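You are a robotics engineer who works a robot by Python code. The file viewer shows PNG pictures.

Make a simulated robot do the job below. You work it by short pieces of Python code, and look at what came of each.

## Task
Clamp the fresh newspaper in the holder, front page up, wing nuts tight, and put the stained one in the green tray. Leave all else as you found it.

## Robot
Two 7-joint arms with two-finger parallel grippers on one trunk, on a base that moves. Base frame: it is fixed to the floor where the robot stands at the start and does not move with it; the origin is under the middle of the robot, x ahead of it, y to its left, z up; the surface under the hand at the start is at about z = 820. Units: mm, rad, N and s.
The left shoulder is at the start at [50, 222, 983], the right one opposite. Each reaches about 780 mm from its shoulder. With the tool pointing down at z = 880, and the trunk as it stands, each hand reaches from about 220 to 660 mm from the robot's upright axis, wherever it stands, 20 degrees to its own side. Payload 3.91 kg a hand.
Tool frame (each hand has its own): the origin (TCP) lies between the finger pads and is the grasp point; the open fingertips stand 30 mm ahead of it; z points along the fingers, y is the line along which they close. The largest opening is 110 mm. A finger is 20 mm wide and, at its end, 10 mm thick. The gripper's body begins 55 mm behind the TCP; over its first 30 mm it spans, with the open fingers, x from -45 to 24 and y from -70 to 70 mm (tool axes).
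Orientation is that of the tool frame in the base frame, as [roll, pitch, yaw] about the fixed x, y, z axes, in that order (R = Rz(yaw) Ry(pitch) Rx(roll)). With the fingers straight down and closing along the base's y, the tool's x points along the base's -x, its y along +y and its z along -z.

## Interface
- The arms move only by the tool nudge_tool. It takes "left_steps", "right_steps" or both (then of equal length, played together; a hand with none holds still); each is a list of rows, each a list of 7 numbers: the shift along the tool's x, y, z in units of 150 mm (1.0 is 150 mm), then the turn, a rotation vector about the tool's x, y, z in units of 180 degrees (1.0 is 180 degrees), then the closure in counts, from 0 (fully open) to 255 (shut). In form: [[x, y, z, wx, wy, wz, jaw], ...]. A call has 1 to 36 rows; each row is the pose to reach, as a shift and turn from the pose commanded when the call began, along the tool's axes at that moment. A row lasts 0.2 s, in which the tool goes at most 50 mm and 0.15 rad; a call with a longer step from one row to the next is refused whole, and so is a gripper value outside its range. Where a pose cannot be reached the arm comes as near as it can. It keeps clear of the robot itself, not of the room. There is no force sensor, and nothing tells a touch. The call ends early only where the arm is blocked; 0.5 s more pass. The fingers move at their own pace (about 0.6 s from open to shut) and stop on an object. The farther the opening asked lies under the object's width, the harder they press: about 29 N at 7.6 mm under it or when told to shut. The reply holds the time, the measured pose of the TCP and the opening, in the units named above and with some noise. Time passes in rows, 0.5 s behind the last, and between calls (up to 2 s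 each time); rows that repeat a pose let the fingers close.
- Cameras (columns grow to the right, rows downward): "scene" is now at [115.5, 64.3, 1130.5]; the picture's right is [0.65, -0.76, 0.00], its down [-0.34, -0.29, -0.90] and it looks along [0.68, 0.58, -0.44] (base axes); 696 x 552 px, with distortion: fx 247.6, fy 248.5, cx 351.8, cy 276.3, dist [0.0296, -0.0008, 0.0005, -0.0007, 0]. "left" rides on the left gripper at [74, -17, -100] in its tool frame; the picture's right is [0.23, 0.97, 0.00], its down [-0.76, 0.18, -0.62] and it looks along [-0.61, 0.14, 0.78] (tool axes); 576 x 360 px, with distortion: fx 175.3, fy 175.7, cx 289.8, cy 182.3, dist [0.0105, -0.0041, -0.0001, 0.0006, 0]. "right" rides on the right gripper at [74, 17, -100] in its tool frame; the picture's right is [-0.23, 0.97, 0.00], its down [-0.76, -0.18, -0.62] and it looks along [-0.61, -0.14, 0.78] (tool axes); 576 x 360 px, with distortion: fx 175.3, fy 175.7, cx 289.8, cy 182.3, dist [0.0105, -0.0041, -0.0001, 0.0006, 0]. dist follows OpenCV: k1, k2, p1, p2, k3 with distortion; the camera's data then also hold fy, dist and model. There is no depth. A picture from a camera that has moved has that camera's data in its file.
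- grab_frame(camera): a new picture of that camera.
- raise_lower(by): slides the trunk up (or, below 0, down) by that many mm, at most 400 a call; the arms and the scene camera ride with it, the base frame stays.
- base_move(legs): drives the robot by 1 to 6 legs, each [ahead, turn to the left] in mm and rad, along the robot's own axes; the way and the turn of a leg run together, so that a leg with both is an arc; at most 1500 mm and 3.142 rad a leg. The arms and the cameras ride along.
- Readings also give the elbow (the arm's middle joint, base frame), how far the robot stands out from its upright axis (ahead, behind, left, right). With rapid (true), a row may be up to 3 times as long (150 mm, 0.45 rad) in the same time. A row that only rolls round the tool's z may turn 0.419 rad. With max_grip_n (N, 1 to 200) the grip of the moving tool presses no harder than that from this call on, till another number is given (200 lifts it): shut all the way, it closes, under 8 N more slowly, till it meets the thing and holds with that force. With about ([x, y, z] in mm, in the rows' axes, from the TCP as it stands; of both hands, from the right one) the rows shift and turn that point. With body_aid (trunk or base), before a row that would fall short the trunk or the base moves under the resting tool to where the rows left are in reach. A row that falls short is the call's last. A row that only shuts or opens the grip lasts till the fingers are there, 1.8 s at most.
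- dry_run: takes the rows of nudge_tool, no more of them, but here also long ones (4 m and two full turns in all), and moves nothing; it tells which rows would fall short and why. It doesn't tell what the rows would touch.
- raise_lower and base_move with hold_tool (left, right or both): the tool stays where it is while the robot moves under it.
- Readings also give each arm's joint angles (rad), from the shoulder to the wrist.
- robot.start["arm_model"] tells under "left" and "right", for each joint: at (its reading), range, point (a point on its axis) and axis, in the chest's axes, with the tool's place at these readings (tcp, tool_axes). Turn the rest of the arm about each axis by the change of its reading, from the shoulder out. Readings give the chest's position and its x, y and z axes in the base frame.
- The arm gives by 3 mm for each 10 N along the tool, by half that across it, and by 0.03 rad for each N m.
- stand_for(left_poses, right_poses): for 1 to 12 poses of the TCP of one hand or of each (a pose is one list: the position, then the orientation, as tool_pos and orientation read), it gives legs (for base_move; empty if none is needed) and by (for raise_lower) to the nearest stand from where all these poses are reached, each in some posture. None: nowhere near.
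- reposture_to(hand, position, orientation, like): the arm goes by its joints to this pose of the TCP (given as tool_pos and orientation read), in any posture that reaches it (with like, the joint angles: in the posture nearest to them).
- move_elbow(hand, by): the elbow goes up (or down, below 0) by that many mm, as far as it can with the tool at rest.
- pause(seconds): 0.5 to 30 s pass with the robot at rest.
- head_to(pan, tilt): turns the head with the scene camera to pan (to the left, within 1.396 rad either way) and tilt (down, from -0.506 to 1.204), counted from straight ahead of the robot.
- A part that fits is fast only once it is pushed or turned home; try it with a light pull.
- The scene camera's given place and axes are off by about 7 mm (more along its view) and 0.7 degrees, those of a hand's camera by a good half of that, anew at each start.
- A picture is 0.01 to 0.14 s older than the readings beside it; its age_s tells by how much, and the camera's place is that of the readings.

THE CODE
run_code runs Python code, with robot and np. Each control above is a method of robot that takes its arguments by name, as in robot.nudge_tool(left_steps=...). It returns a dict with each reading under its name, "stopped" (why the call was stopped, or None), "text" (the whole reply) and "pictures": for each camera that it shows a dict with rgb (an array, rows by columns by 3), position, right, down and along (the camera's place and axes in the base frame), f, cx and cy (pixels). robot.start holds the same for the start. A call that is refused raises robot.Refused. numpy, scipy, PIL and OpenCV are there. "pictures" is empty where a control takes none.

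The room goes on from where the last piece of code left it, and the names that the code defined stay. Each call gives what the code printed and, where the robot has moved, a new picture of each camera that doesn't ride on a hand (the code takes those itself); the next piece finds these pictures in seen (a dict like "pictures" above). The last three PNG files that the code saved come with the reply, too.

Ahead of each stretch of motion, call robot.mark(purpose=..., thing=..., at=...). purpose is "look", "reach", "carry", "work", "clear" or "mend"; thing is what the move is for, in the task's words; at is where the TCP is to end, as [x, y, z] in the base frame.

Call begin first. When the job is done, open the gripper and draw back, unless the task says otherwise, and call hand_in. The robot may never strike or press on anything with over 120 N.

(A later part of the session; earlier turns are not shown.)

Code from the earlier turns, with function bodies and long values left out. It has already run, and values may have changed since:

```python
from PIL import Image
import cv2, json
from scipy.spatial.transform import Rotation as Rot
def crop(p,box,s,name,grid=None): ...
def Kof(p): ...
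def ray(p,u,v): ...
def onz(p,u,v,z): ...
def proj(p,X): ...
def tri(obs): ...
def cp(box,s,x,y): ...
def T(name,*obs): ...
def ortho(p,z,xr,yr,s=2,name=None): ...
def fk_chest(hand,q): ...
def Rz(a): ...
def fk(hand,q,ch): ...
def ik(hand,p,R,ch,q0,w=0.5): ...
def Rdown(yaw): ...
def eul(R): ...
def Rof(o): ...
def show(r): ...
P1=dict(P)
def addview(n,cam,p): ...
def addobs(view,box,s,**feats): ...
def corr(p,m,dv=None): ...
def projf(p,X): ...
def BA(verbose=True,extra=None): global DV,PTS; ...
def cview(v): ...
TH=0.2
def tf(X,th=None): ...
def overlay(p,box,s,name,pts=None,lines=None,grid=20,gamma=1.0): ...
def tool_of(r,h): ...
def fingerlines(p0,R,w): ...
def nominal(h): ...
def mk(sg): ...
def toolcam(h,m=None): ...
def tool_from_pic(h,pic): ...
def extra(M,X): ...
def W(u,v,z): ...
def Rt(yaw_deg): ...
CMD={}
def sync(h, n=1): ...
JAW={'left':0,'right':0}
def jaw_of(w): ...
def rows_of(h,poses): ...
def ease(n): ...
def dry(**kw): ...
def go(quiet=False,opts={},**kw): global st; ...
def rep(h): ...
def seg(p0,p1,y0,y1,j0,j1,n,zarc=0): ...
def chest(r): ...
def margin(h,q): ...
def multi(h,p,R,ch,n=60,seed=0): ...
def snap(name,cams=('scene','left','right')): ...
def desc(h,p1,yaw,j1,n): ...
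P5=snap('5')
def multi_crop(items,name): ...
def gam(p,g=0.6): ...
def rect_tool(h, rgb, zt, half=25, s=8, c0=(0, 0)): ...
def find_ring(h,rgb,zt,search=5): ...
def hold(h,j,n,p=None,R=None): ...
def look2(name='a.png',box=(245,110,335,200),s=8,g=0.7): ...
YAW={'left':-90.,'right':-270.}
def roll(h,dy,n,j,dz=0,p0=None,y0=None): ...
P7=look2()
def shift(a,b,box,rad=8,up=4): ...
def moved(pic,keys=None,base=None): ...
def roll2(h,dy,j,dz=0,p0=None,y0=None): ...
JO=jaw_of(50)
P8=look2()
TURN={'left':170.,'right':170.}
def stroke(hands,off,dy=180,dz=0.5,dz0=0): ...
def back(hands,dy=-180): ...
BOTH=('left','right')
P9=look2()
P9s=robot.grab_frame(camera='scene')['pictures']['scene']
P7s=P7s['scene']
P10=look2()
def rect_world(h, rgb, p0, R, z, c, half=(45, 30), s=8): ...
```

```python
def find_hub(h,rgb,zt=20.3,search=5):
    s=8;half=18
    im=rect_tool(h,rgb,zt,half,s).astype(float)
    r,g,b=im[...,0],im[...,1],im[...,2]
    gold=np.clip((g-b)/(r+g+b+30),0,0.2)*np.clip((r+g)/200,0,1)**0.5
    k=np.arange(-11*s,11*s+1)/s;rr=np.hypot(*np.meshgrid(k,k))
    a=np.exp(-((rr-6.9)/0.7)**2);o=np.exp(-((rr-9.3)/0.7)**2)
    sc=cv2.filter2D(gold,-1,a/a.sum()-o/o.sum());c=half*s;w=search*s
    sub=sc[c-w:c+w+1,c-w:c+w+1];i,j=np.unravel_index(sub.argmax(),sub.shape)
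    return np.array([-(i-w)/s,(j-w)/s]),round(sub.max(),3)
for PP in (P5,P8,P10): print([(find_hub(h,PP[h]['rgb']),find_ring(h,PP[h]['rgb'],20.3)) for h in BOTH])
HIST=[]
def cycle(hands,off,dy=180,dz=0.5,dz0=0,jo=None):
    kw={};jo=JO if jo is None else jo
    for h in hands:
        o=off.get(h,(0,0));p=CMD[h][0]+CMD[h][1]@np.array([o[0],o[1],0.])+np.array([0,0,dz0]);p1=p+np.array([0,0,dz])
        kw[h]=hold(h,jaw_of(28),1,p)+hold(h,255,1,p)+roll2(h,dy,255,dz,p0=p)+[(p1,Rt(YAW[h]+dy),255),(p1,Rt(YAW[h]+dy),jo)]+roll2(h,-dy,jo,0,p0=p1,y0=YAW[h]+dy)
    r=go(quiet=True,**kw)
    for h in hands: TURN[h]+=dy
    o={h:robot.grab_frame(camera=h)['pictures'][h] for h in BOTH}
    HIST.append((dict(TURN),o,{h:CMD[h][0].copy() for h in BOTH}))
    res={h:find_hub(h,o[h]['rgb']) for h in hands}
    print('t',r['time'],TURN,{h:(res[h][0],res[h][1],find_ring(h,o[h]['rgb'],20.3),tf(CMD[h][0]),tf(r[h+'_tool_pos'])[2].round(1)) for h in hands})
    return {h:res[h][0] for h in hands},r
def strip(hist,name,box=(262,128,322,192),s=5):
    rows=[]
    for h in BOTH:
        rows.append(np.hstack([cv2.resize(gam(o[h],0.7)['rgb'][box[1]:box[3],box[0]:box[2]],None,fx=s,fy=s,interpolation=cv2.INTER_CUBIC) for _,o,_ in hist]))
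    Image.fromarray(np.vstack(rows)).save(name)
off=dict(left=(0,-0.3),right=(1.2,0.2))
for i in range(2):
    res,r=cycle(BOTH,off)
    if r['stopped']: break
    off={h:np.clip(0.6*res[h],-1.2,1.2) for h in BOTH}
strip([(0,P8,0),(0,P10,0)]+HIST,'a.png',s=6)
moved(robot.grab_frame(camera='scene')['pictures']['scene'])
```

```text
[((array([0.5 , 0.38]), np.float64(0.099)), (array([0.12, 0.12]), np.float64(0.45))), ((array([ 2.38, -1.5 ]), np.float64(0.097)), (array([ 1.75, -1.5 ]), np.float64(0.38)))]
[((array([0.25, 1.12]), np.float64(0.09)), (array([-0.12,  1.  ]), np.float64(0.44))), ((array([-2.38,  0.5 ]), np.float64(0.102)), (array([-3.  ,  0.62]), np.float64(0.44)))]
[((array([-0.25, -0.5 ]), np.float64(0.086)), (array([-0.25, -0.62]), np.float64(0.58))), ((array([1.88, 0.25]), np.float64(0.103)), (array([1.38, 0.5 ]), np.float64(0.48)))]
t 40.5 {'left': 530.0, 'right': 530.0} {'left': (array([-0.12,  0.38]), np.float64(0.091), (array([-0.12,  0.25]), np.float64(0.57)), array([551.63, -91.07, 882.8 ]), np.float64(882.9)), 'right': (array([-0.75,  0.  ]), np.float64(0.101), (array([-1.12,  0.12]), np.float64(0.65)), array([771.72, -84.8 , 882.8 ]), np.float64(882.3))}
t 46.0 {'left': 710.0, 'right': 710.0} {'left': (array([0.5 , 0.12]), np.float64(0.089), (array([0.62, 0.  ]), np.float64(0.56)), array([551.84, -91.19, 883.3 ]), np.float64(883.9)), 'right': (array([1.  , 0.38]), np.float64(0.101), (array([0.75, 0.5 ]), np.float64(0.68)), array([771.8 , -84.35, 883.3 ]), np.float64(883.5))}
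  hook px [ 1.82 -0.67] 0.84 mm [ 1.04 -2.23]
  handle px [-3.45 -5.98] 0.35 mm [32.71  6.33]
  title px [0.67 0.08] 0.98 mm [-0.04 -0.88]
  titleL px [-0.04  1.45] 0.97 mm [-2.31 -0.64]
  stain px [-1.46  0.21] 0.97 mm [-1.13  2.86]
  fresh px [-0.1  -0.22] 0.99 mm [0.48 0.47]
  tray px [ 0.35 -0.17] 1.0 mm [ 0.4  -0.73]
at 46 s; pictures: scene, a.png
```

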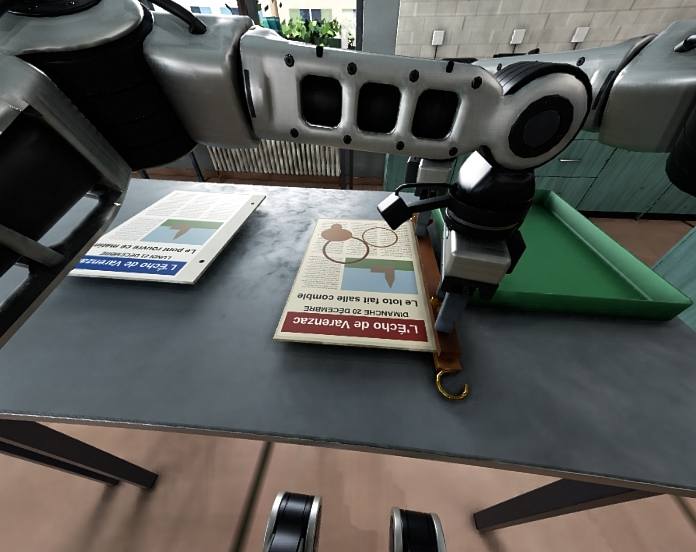

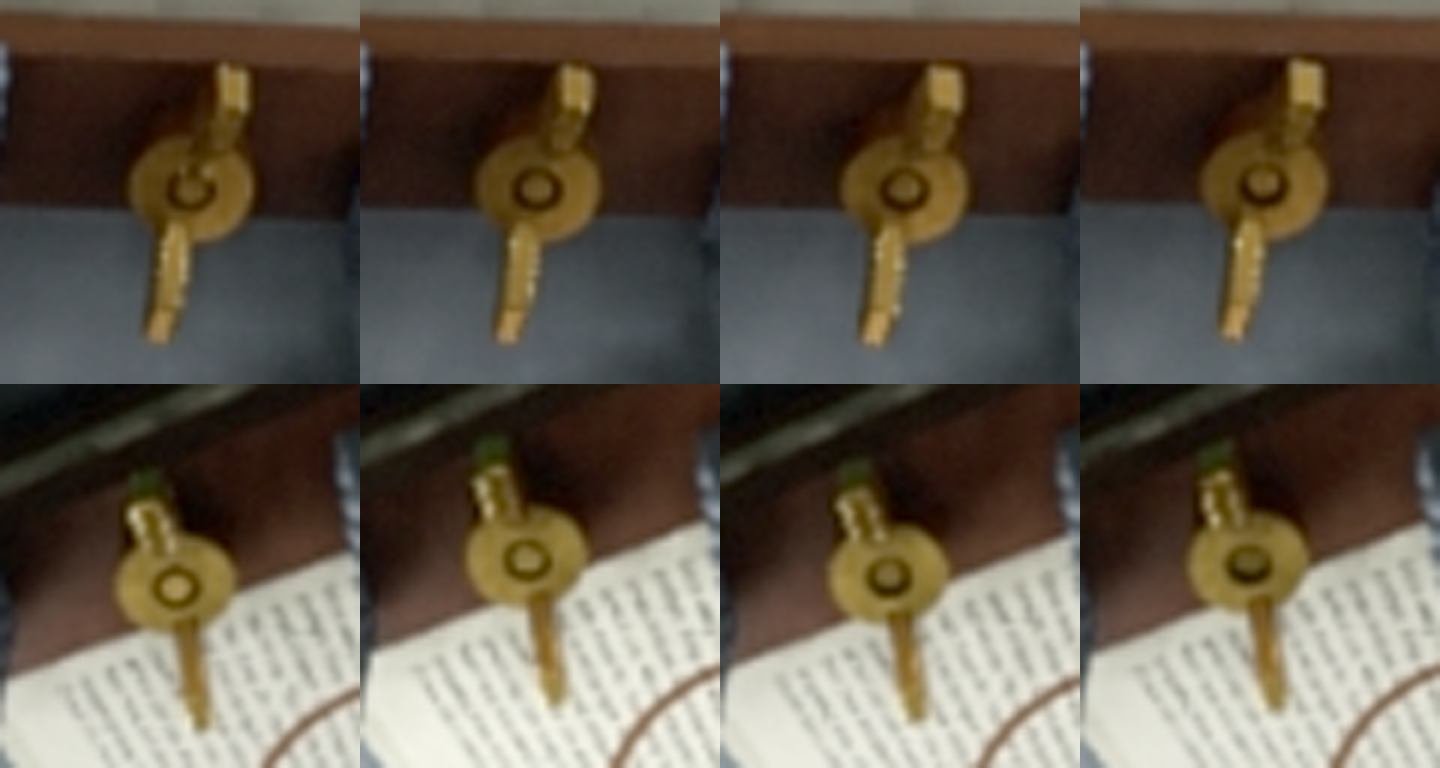

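```python
def cycle2(hands,off,dy=180,dz=0.5,dz0=0,jo=None):
    kw={};jo=JO if jo is None else jo
    for h in hands:
        o=off.get(h,(0,0));p=CMD[h][0]+CMD[h][1]@np.array([o[0],o[1],0.])+np.array([0,0,dz0]);p1=p+np.array([0,0,dz])
        kw[h]=hold(h,jaw_of(28),1,p)+hold(h,255,1,p)+roll2(h,dy,255,dz,p0=p)+[(p1,Rt(YAW[h]+dy),255),(p1,Rt(YAW[h]+dy),jo)]
    r=go(quiet=True,**kw)
    for h in hands: TURN[h]+=dy;YAW[h]+=dy
    oa={h:robot.grab_frame(camera=h)['pictures'][h] for h in BOTH}
    if r['stopped']: return None,r,None
    r=go(quiet=True,**{h:roll2(h,-dy,jo) for h in hands})
    for h in hands: YAW[h]-=dy
    o={h:robot.grab_frame(camera=h)['pictures'][h] for h in BOTH}
    HIST.append((dict(TURN),o,{h:CMD[h][0].copy() for h in BOTH}))
    res={}
    for h in hands:
        a=find_hub(h,oa[h]['rgb']);b=find_hub(h,o[h]['rgb'])
        bias=(a[0]+b[0])/2;e=(b[0]-a[0])/2
        zt=(20.3+100)*74/(74-bias[0])-100
        print(' ',h,TURN[h],'A',a,'B',b,'ecc',e,'bias',bias,'hub top z',round(CMD[h][0][2]-zt,2),'cmd',tf(CMD[h][0]))
        res[h]=e
    return res,r,oa
off={h:np.clip(0.5*res[h],-1.2,1.2) for h in BOTH}
for i in range(3):
    res,r=cycle(BOTH,off)
    if r['stopped']: break
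    off={h:np.clip(0.5*res[h],-1.2,1.2) for h in BOTH}
res,r,oa=cycle2(BOTH,off)
strip(HIST[-4:]+[(0,oa,0)],'a.png',s=5)
moved(robot.grab_frame(camera='scene')['pictures']['scene'])
```

```text
t 51.6 {'left': 890.0, 'right': 890.0} {'left': (array([-0.12, -0.75]), np.float64(0.083), (array([-0.12, -1.  ]), np.float64(0.58)), array([551.94, -90.95, 883.8 ]), np.float64(884.5)), 'right': (array([2.12, 1.12]), np.float64(0.102), (array([1.88, 1.25]), np.float64(0.85)), array([771.53, -84.81, 883.8 ]), np.float64(884.1))}
t 56.7 {'left': 1070.0, 'right': 1070.0} {'left': (array([0.62, 0.62]), np.float64(0.085), (array([0.5 , 0.38]), np.float64(0.74)), array([551.56, -90.95, 884.3 ]), np.float64(884.9)), 'right': (array([-1.5 , -0.25]), np.float64(0.102), (array([-1.88, -0.25]), np.float64(0.97)), array([770.79, -85.76, 884.3 ]), np.float64(883.9))}
t 62.2 {'left': 1250.0, 'right': 1250.0} {'left': (array([ 0. , -0.5]), np.float64(0.082), (array([ 0.  , -0.75]), np.float64(0.76)), array([551.92, -90.69, 884.8 ]), np.float64(885.7)), 'right': (array([2.38, 0.25]), np.float64(0.101), (array([2.12, 0.5 ]), np.float64(0.91)), array([771.04, -85.05, 884.8 ]), np.float64(885.7))}
  left 1430.0 A (array([ 0.75, -0.12]), np.float64(0.077)) B (array([ 0.25, -0.12]), np.float64(0.082)) ecc [-0.25  0.  ] bias [ 0.5  -0.12] hub top z 864.18 cmd [551.68 -90.65 885.3 ]
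  right 1430.0 A (array([0.38, 0.  ]), np.float64(0.087)) B (array([ 0.62, -0.88]), np.float64(0.102)) ecc [ 0.12 -0.44] bias [ 0.5  -0.44] hub top z 864.18 cmd [770.71 -86.19 885.3 ]
  hook px [ 1.53 -0.26] 0.84 mm [ 0.51 -1.8 ]
  handle px [-3.75 -7.54] 0.33 mm [41.89  6.56]
  title px [0.55 0.33] 0.96 mm [-0.45 -0.69]
  titleL px [-0.1   1.27] 0.97 mm [-2.03 -0.47]
  stain px [-1.02  0.21] 0.97 mm [-1.05  1.96]
  fresh px [-0.05 -0.27] 0.99 mm [0.61 0.47]
  tray px [ 0.39 -0.2 ] 1.0 mm [ 0.48 -0.82]
at 68 s; pictures: scene, a.png
```

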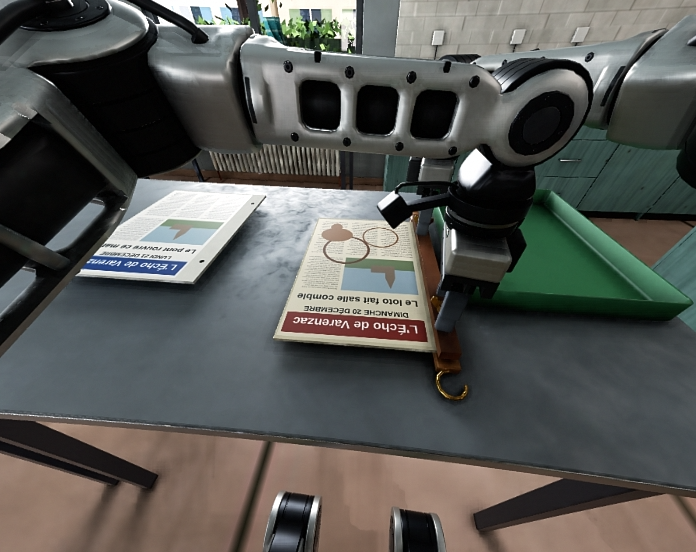

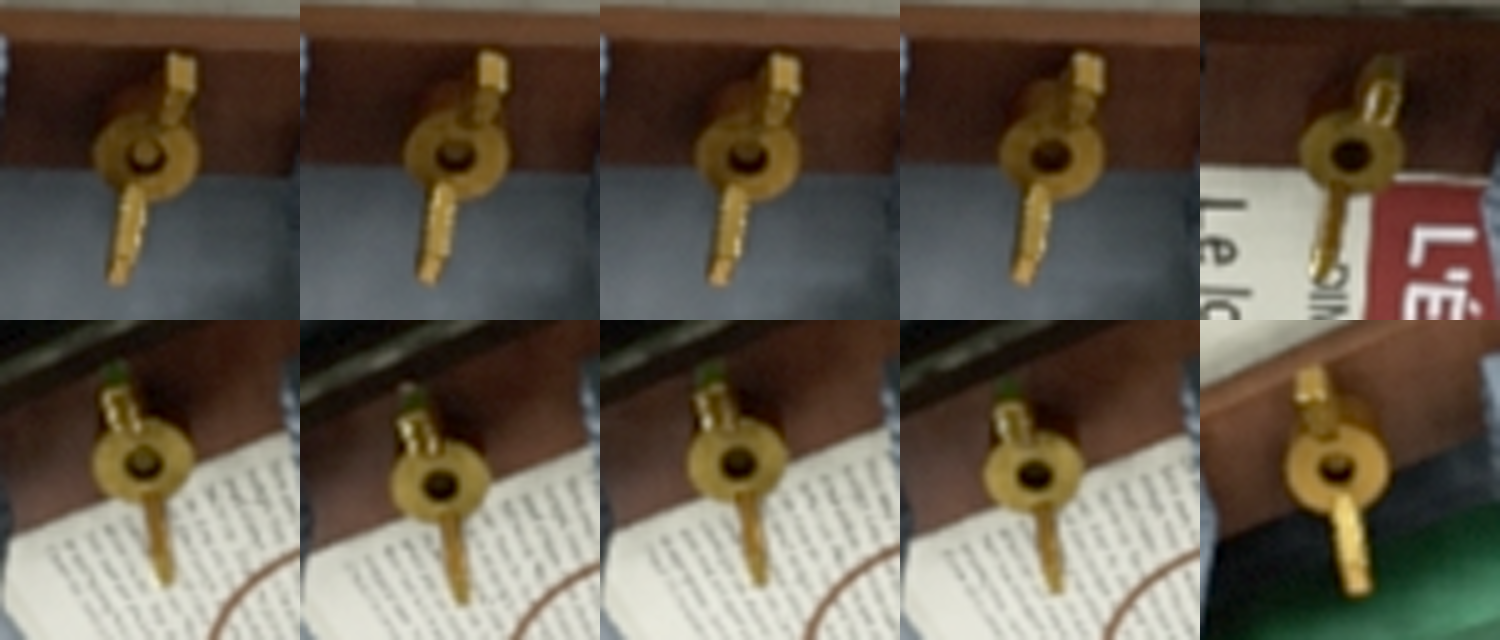

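```python
off={h:np.clip(0.7*res[h],-1.2,1.2) for h in BOTH}
B=np.array([0.4,-0.1])
for i in range(4):
    res,r=cycle(BOTH,off)
    if r['stopped'] or max(np.abs(res[h]).max() for h in BOTH)>3: break
    off={h:np.clip(0.5*(res[h]-B),-1.2,1.2) for h in BOTH}
else:
    res,r,oa=cycle2(BOTH,off)
strip(HIST[-4:]+[(0,oa,0)],'a.png',s=5)
ps=robot.grab_frame(camera='scene')['pictures']['scene'];moved(ps,['hook','title','titleL','stain'])
multi_crop([(gam(HIST[-1][1]['left']),(450,150,576,260),6),(gam(oa['right']),(60,170,180,280),6)],'b.png')
```

```text
t 73.4 {'left': 1610.0, 'right': 1610.0} {'left': (array([-0.38,  0.12]), np.float64(0.081), (array([-0.5,  0. ]), np.float64(0.9)), array([551.65, -90.82, 885.8 ]), np.float64(886.6)), 'right': (array([1.25, 0.  ]), np.float64(0.101), (array([0.62, 0.25]), np.float64(0.92)), array([771.  , -86.33, 885.8 ]), np.float64(885.1))}
t 78.9 {'left': 1790.0, 'right': 1790.0} {'left': (array([ 0.25, -0.38]), np.float64(0.074), (array([ 0.12, -0.75]), np.float64(0.77)), array([551.69, -91.22, 886.3 ]), np.float64(886.1)), 'right': (array([ 0.25, -0.5 ]), np.float64(0.103), (array([-0.12, -0.25]), np.float64(0.91)), array([770.87, -86.74, 886.3 ]), np.float64(887.6))}
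t 84.6 {'left': 1970.0, 'right': 1970.0} {'left': (array([ 1.12, -0.38]), np.float64(0.075), (array([ 0.75, -0.62]), np.float64(0.89)), array([551.54, -91.27, 886.8 ]), np.float64(887.4)), 'right': (array([1.38, 0.  ]), np.float64(0.102), (array([0.88, 0.38]), np.float64(0.88)), array([771.08, -86.7 , 886.8 ]), np.float64(887.4))}
t 90.5 {'left': 2150.0, 'right': 2150.0} {'left': (array([ 2.12, -1.12]), np.float64(0.071), (array([ 1.62, -1.38]), np.float64(0.88)), array([551.47, -90.89, 887.3 ]), np.float64(886.8)), 'right': (array([2.62, 1.12]), np.float64(0.1), (array([2.38, 1.25]), np.float64(0.94)), array([770.95, -87.17, 887.3 ]), np.float64(888.0))}
  left 2330.0 A (array([ 1.75, -0.12]), np.float64(0.07)) B (array([ 1.38, -1.25]), np.float64(0.072)) ecc [-0.19 -0.56] bias [ 1.56 -0.69] hub top z 864.91 cmd [551.12 -89.95 887.8 ]
  right 2330.0 A (array([1.38, 0.5 ]), np.float64(0.093)) B (array([1.88, 0.38]), np.float64(0.101)) ecc [ 0.25 -0.06] bias [1.62 0.44] hub top z 864.8 cmd [770.15 -88.16 887.8 ]
  hook px [0.22 0.53] 0.88 mm [-0.59 -0.13]
  title px [-0.06  0.53] 0.97 mm [-0.86  0.13]
  titleL px [-0.58  0.18] 0.98 mm [-0.37  0.69]
  stain px [ 0.09 -0.03] 0.99 mm [ 0.13 -0.17]
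at 96 s; pictures: scene, a.png, b.png
```

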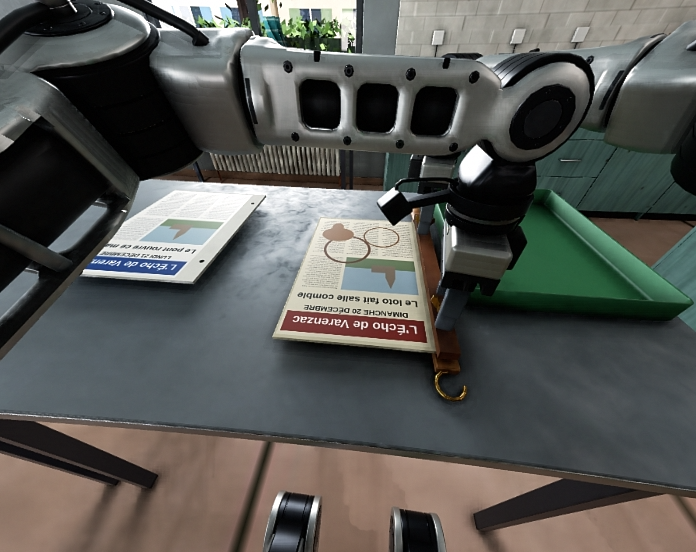

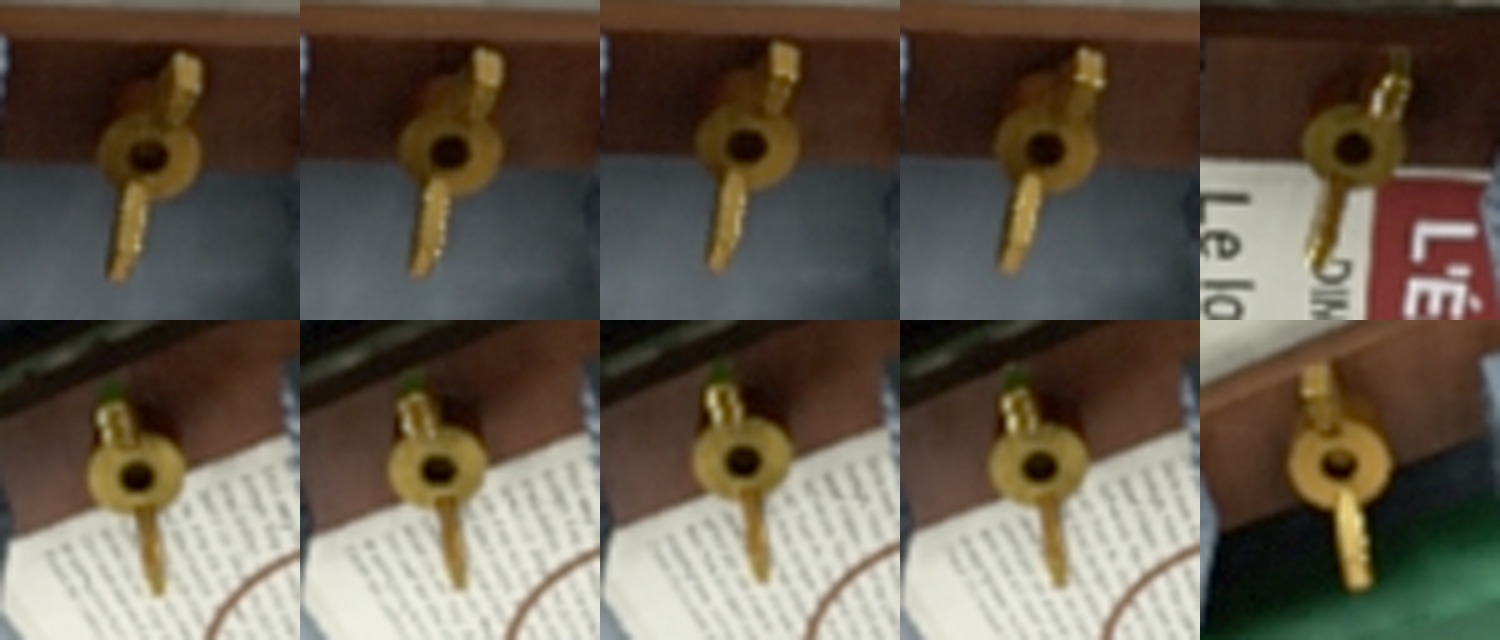

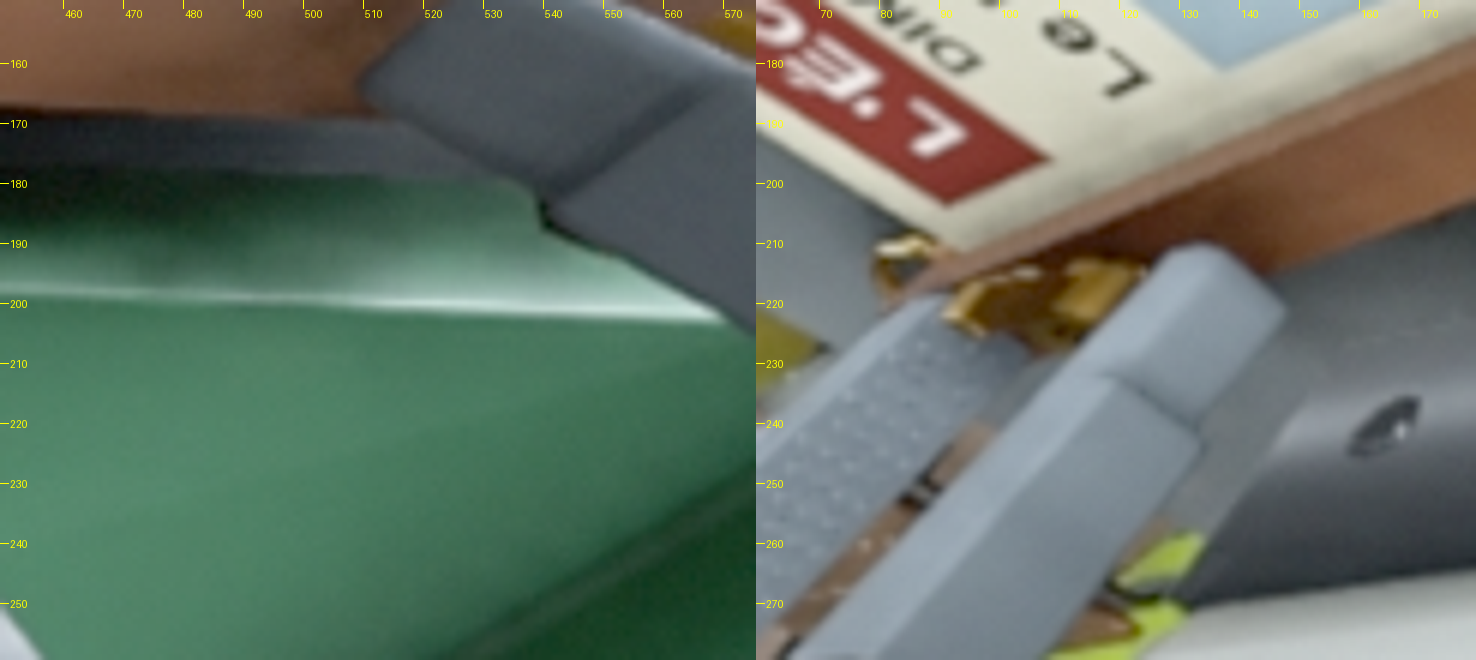

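```python
kw={}
for h in BOTH:
    p=CMD[h][0]+CMD[h][1]@np.array([res[h][0],res[h][1]*0.7,0.])+np.array([0,0,-1.0])
    kw[h]=hold(h,jaw_of(28),1,p)+hold(h,255,1,p)+[(p+np.array([0,0,z]),CMD[h][1],255) for z in (1.3,2.7,4)]
    print(h,'grip at',tf(p))
GRIP0={h:kw[h][0][0].copy() for h in BOTH}
go(**kw)
P11=look2()
ps2=robot.grab_frame(camera='scene')['pictures']['scene'];moved(ps2,['hook','title','titleL','stain'],base=ps)
multi_crop([(gam(ps),(420,280,475,405),8),(gam(ps2),(420,280,475,405),8)],'b.png')
for h in BOTH: print(h,find_hub(h,P11[h]['rgb']))
```

```text
left grip at [550.69 -90.07 886.8 ]
right grip at [770.15 -88.42 886.8 ]
t 97.8 stopped None
  left uvz [550.52 -90.37 890.3 ] err [-0.18 -0.3  -0.5 ] roterr [-0.01  0.27  0.04] w 15.2 q [1.916, -0.026, -1.606, 1.529, 1.922, -1.543, -0.201]
  right uvz [770.35 -87.59 889.7 ] err [ 0.2   0.83 -1.1 ] roterr [ 0.02  0.09 -0.27] w 14.8 q [1.936, 0.141, -2.009, 0.855, -1.051, 1.538, 2.374]
  hook px [-0.32 -0.26] 0.9 mm [0.26 0.3 ]
  title px [-0.19 -0.2 ] 0.98 mm [0.29 0.23]
  titleL px [-0.05 -0.16] 0.98 mm [0.24 0.14]
  stain px [-0.11 -0.03] 1.0 mm [0.07 0.24]
left (array([3.  , 1.38]), np.float64(0.02))
right (array([ 1.38, -0.38]), np.float64(0.04))
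at 98 s; pictures: scene, a.png, b.png
```

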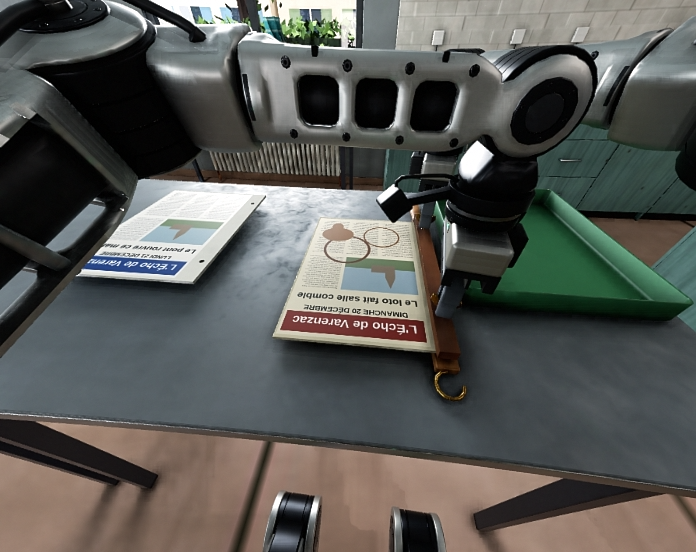

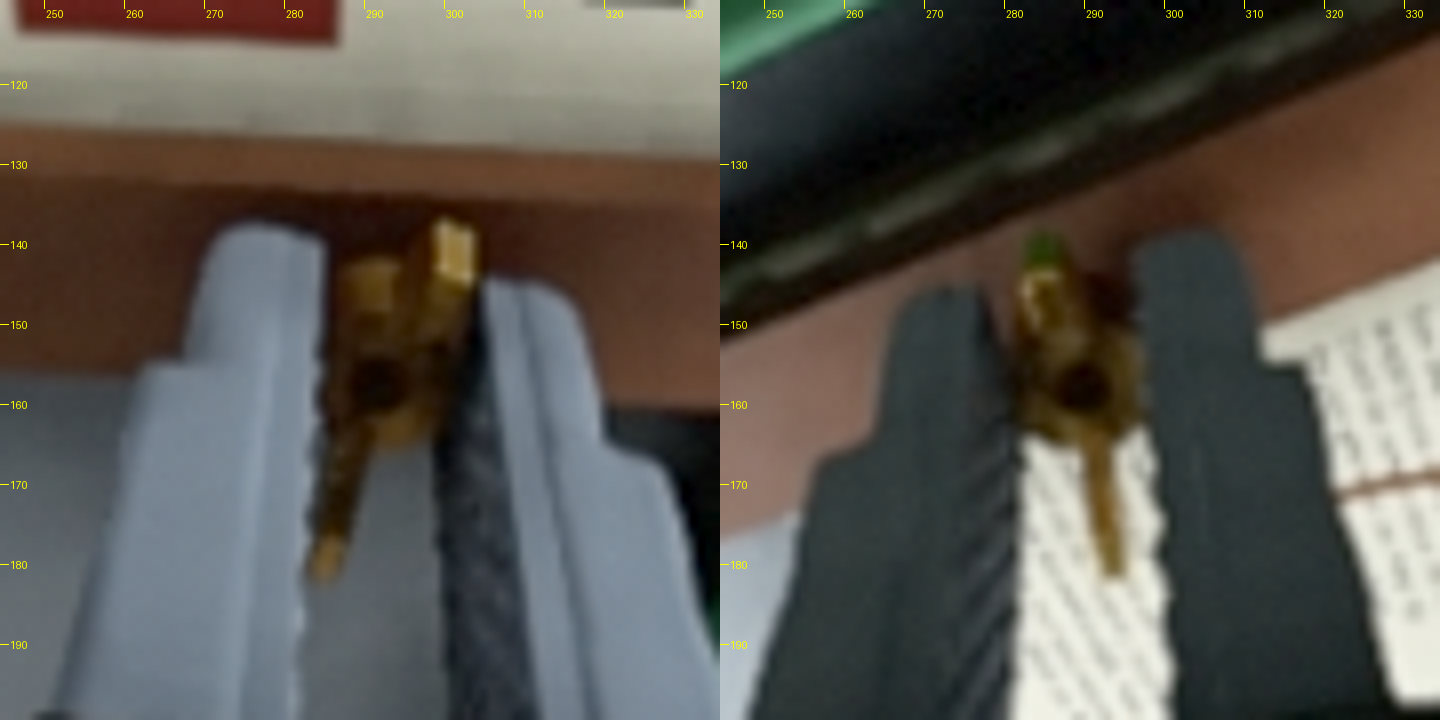

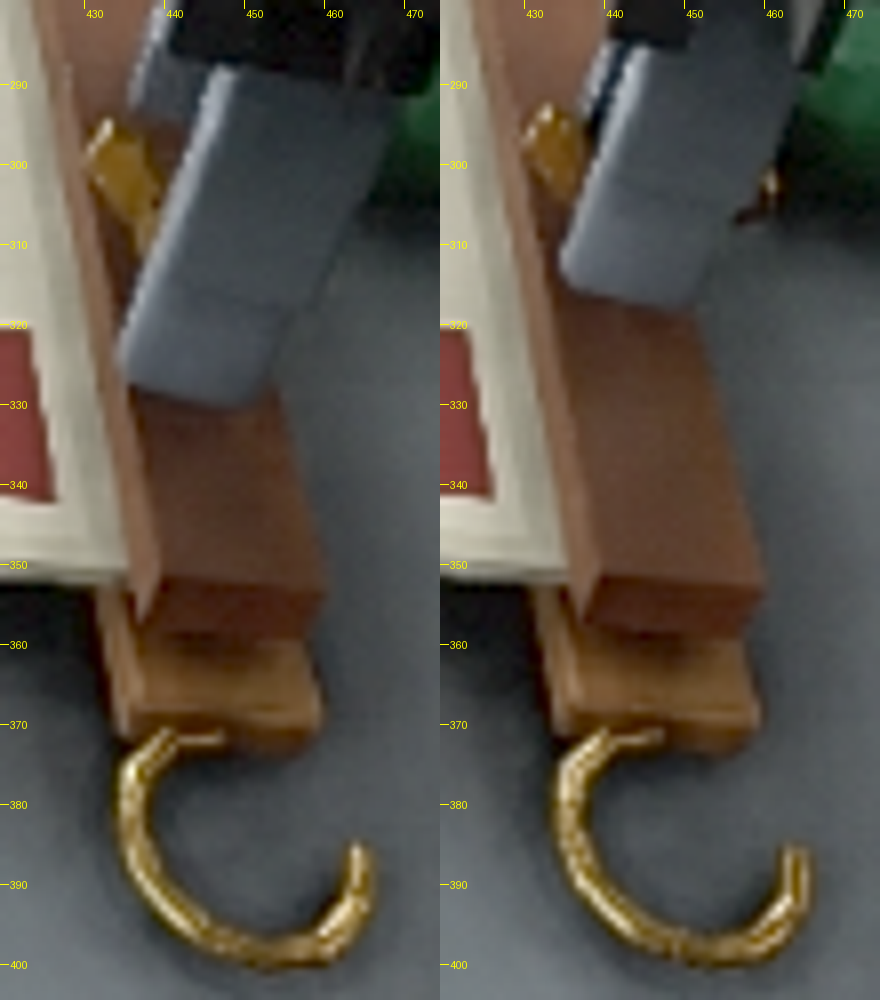

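```python
def smooth_poly(P,rad=25):
    P=[np.array(p,float) for p in P];out=[P[0]];idx=[0]
    for i in range(1,len(P)-1):
        a,b,c=P[i-1],P[i],P[i+1];la=np.linalg.norm(b-a);lc=np.linalg.norm(c-b)
        ri=rad[i-1] if hasattr(rad,'__len__') else rad
        ra=min(ri,la*(0.5 if i>1 else 0.8));rc=min(ri*2,lc*(0.5 if i<len(P)-2 else 0.7))
        s0=b+(a-b)/la*ra;s1=b+(c-b)/lc*rc
        for t in np.linspace(0,1,11):
            out.append((1-t)**2*s0+2*t*(1-t)*b+t*t*s1)
            if abs(t-.5)<1e-6: idx.append(len(out)-1)
    out.append(P[-1]);idx.append(len(out)-1)
    out=np.array(out);s=np.r_[0,np.cumsum(np.linalg.norm(np.diff(out,axis=0),axis=1))]
    return out,s,s[idx]
def minjerk(n,k=1.0):
    t=np.arange(1,n+1)/n
    return k*(t-np.sin(2*np.pi*t)/(2*np.pi))+(1-k)*ease(n)
def path(h,wps,n,rad=25,k=0.6,y0=None,j0=None,p0=None):
    # wps: (pos, yaw_deg, jaw)
    P=[CMD[h][0] if p0 is None else p0]+[w[0] for w in wps];Y=[YAW[h] if y0 is None else y0]+[w[1] for w in wps];J=[JAW[h] if j0 is None else j0]+[w[2] for w in wps]
    pts,s,sk=smooth_poly(P,rad);out=[]
    for t in minjerk(n,k):
        d=t*s[-1];p=np.array([np.interp(d,s,pts[:,i]) for i in range(3)])
        out.append((p,Rt(np.interp(d,sk,Y)),float(np.interp(d,sk,J))))
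    return out
def steps(h,poses):
    pp=[CMD[h]]+[list(x[:2]) for x in poses]
    return round(max(np.linalg.norm(b[0]-a[0]) for a,b in zip(pp,pp[1:])),1),round(max(Rot.from_matrix(a[1].T@b[1]).magnitude() for a,b in zip(pp,pp[1:])),3)
print(YAW)
PARK={'left':(560,235),'right':(520,-230)}
kw={}
for h in BOTH:
    p=CMD[h][0];y=YAW[h]
    kw[h]=path(h,[(np.r_[p[:2],922],y,255),(W(*PARK[h],922 if h=='right' else 905),y,255),(W(*PARK[h],853.2),y,255)],20,rad=[20,25])
    print(steps(h,kw[h]));print(np.array([tf(x[0]) for x in kw[h]]).round(0).tolist())
d=dry(**kw)
if 'every row' in d['text']:
    robot.mark(purpose="carry",thing="wing nuts",at=list(W(*PARK['right'],853.2)))
    go(**kw)
    P12=snap('12')
    multi_crop([(gam(P12[h],0.7),(245,110,335,200),8) for h in BOTH],'a.png')
    crop(P12['left'],(0,0,576,260),3,'b.png',50);crop(P12['right'],(0,0,576,260),3,'c.png',50)
```

```text
{'left': -100.0, 'right': -280.0}
(np.float64(31.6), 0.0)
[[551.0, -90.0, 893.0], [551.0, -90.0, 901.0], [551.0, -86.0, 912.0], [551.0, -73.0, 919.0], [552.0, -55.0, 920.0], [552.0, -33.0, 919.0], [553.0, -8.0, 918.0], [554.0, 21.0, 916.0], [555.0, 51.0, 915.0], [556.0, 83.0, 913.0], [557.0, 114.0, 911.0], [557.0, 145.0, 910.0], [558.0, 173.0, 908.0], [559.0, 199.0, 907.0], [560.0, 220.0, 904.0], [560.0, 232.0, 890.0], [560.0, 235.0, 875.0], [560.0, 235.0, 863.0], [560.0, 235.0, 856.0], [560.0, 235.0, 853.0]]
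(np.float64(29.8), 0.0)
[[770.0, -88.0, 893.0], [770.0, -88.0, 900.0], [768.0, -90.0, 911.0], [758.0, -95.0, 919.0], [743.0, -104.0, 922.0], [725.0, -114.0, 922.0], [704.0, -126.0, 922.0], [681.0, -139.0, 922.0], [656.0, -153.0, 922.0], [630.0, -168.0, 922.0], [604.0, -183.0, 922.0], [579.0, -197.0, 922.0], [556.0, -210.0, 922.0], [535.0, -222.0, 920.0], [524.0, -228.0, 905.0], [521.0, -230.0, 888.0], [520.0, -230.0, 874.0], [520.0, -230.0, 863.0], [520.0, -230.0, 855.0], [520.0, -230.0, 853.0]]
every row is in reach
t 102.1 stopped None
  left uvz [560.58 234.1  854.2 ] err [ 0.58 -0.9   1.  ] roterr [0.1  0.25 0.04] w 15.2 q [1.827, 1.063, -1.649, 2.126, 1.756, -1.63, -0.682]
  right uvz [ 520.21 -230.34  852.8 ] err [ 0.21 -0.34 -0.4 ] roterr [ 0.02  0.09 -0.27] w 14.8 q [2.34, 1.068, -2.201, 2.281, -1.264, 1.403, 2.822]
at 102 s; pictures: scene, a.png, b.png, c.png
```

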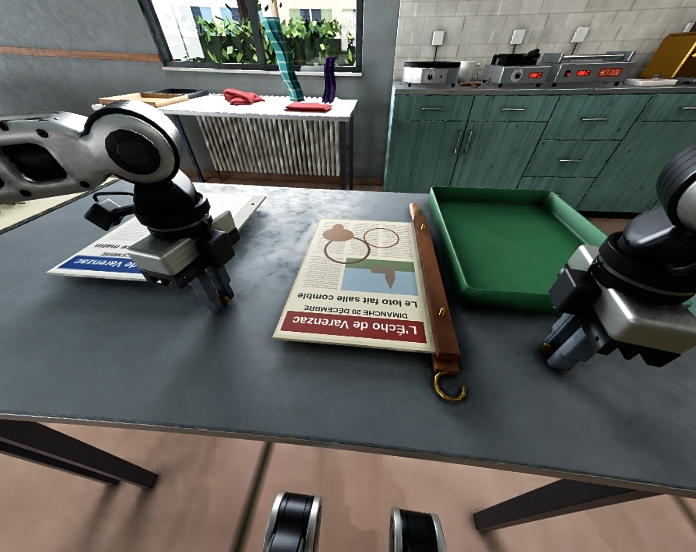

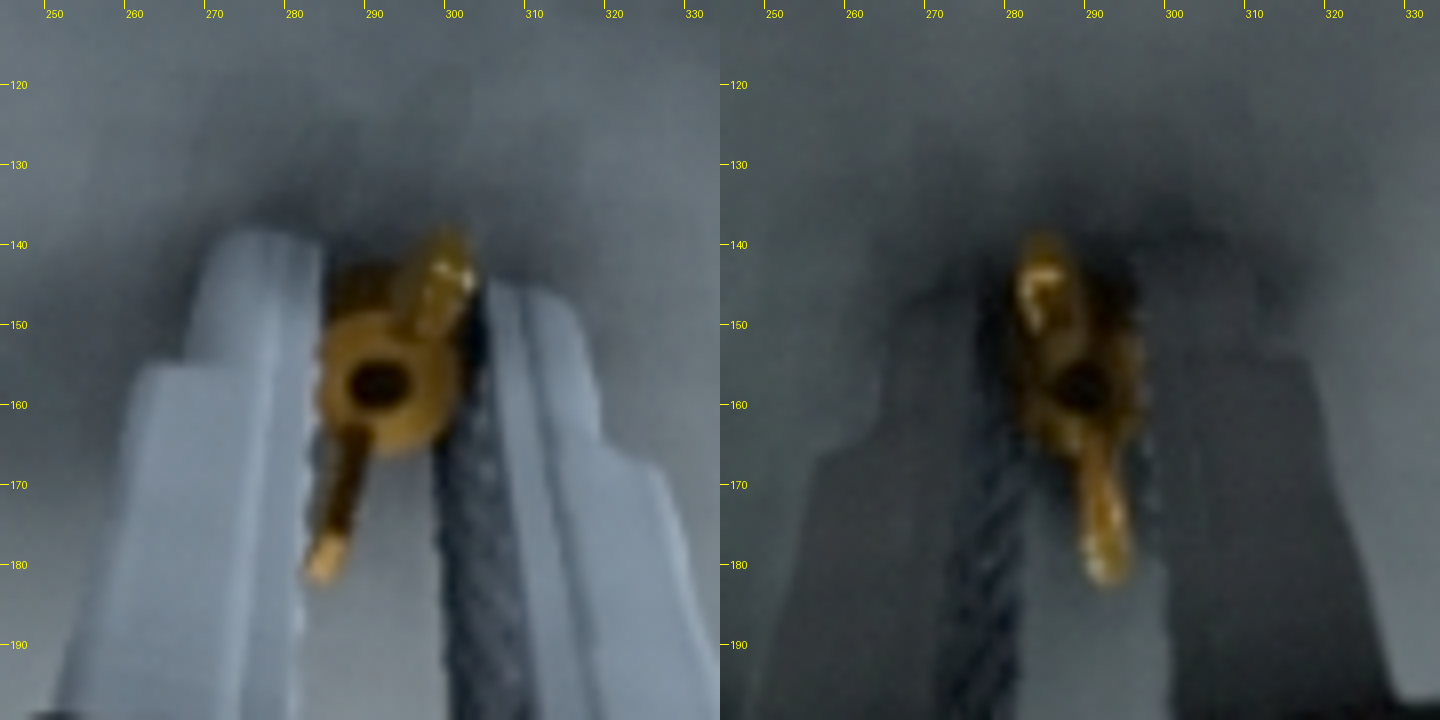

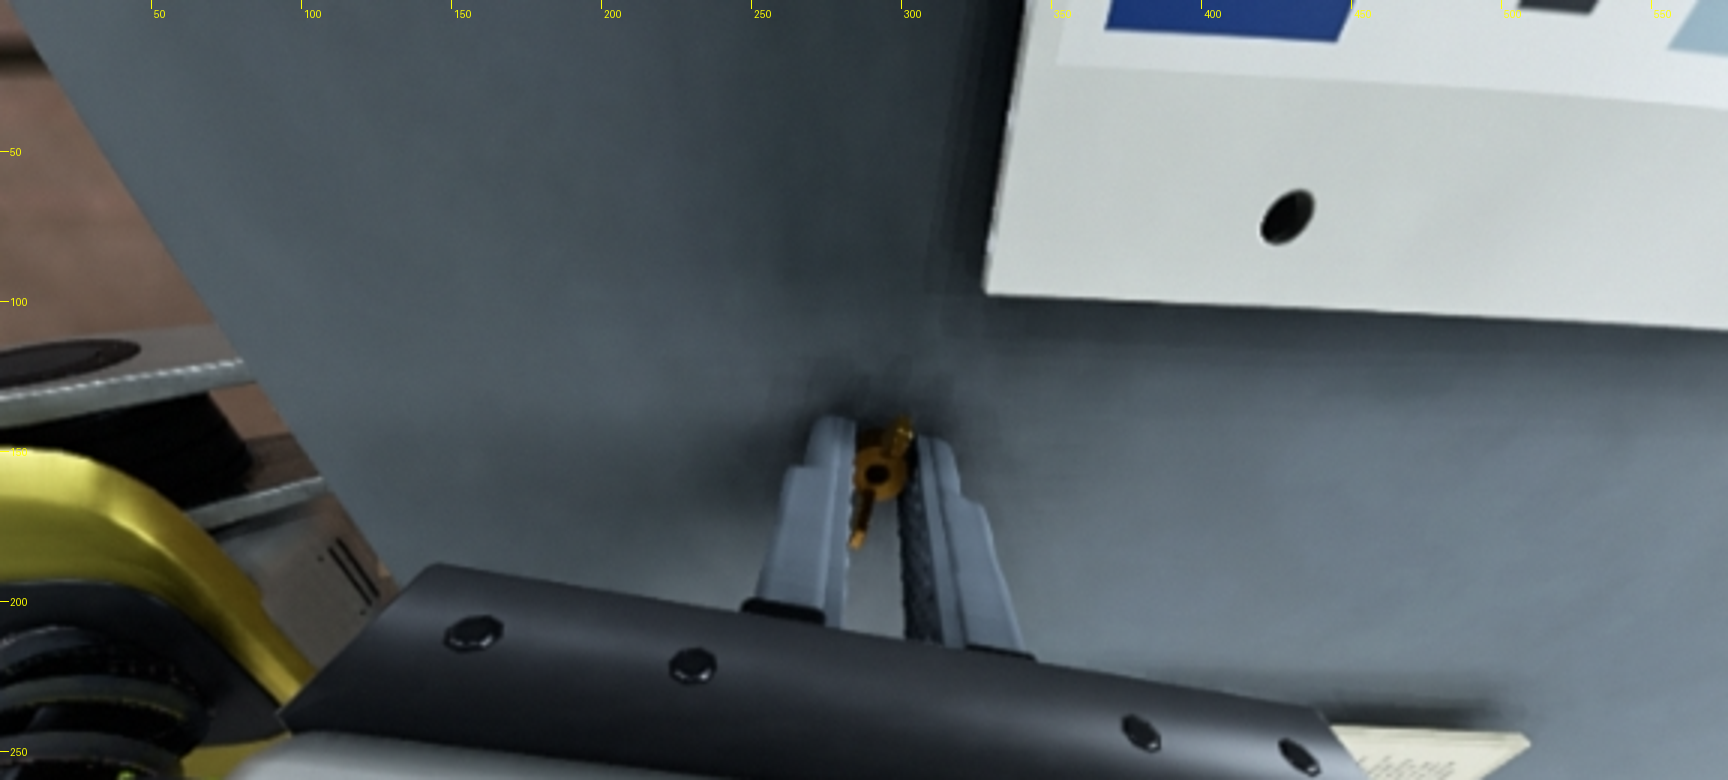

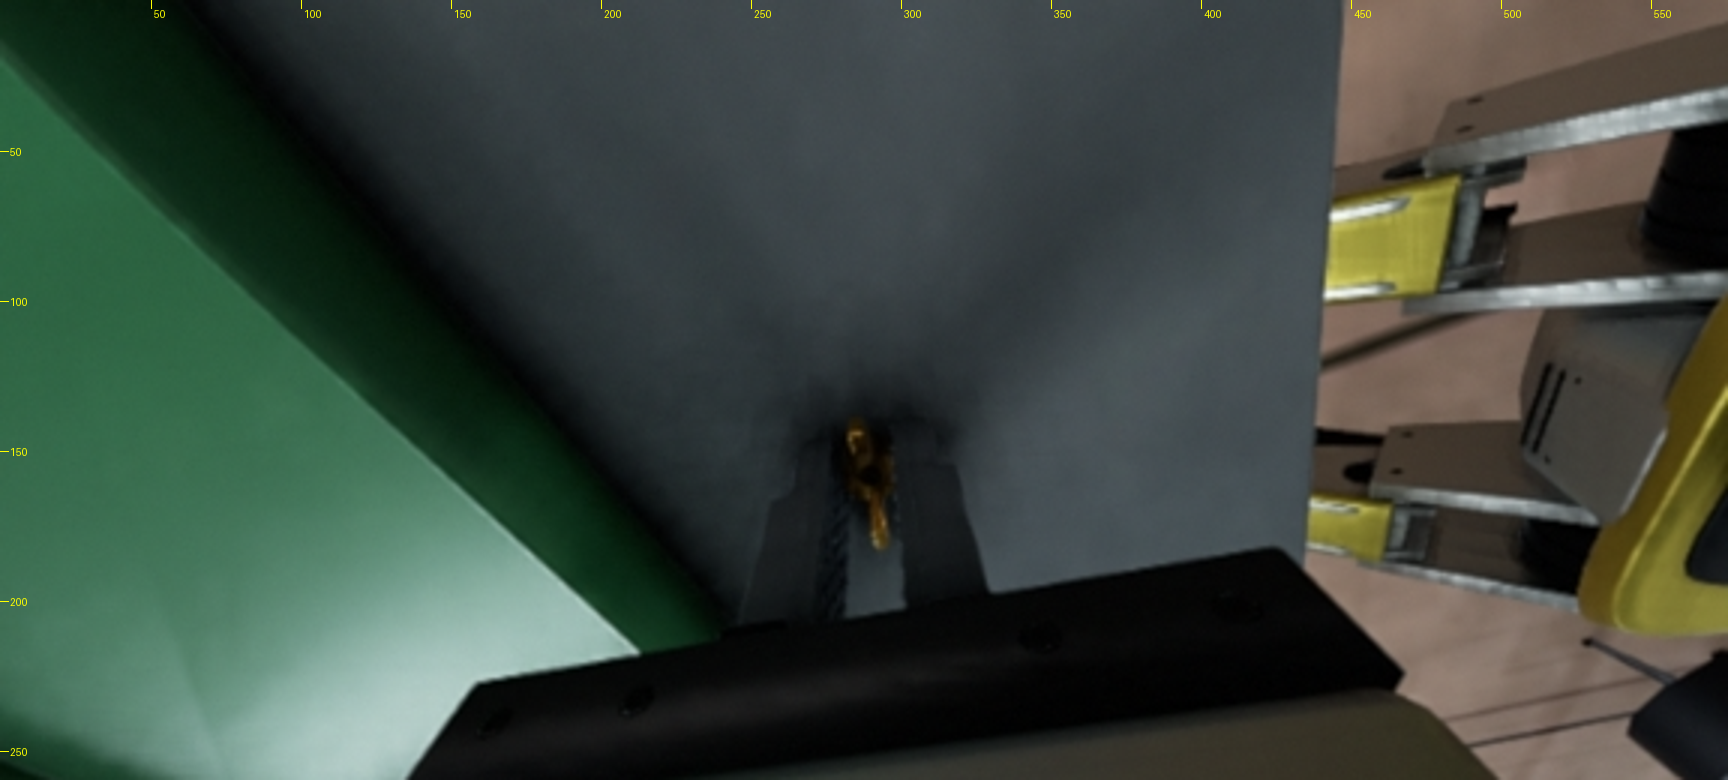

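```python
robot.mark(purpose="clear",thing="wing nuts",at=list(W(*PARK['right'],853.2)))
go(**{h:hold(h,jaw_of(40),1) for h in BOTH})
P13=snap('13')
for h in BOTH: print(h,find_hub(h,P13[h]['rgb'],zt=22),find_ring(h,P13[h]['rgb'],22), shift(P12[h]['rgb'],P13[h]['rgb'],(283,165,297,185),rad=5))
multi_crop([(gam(P13[h],0.7),(245,110,335,200),6) for h in BOTH]+[(gam(P13['left'],0.5),(410,52,450,92),12)],'a.png')
crop(gam(P13['scene']),(395,195,480,410),6,'b.png',10)
crop(gam(P13['left']),(0,150,576,360),3,'c.png',50)
```

```text
t 102.7 stopped None
  left uvz [561.1  235.62 854.  ] err [1.1  0.62 0.8 ] roterr [0.1  0.25 0.04] w 39.8 q [1.826, 1.063, -1.649, 2.122, 1.756, -1.63, -0.684]
  right uvz [ 520.21 -230.34  852.8 ] err [ 0.21 -0.34 -0.4 ] roterr [ 0.02  0.09 -0.27] w 40.1 q [2.339, 1.068, -2.201, 2.281, -1.264, 1.403, 2.822]
left (array([ 0.75, -0.88]), np.float64(0.11)) (array([ 0.62, -1.  ]), np.float64(1.06)) (array([5.  , 1.25]), 0.71)
right (array([0.12, 0.25]), np.float64(0.114)) (array([0.12, 0.25]), np.float64(0.99)) (array([ 0.05, -0.31]), 0.89)
at 103 s; pictures: scene, a.png, b.png, c.png
```

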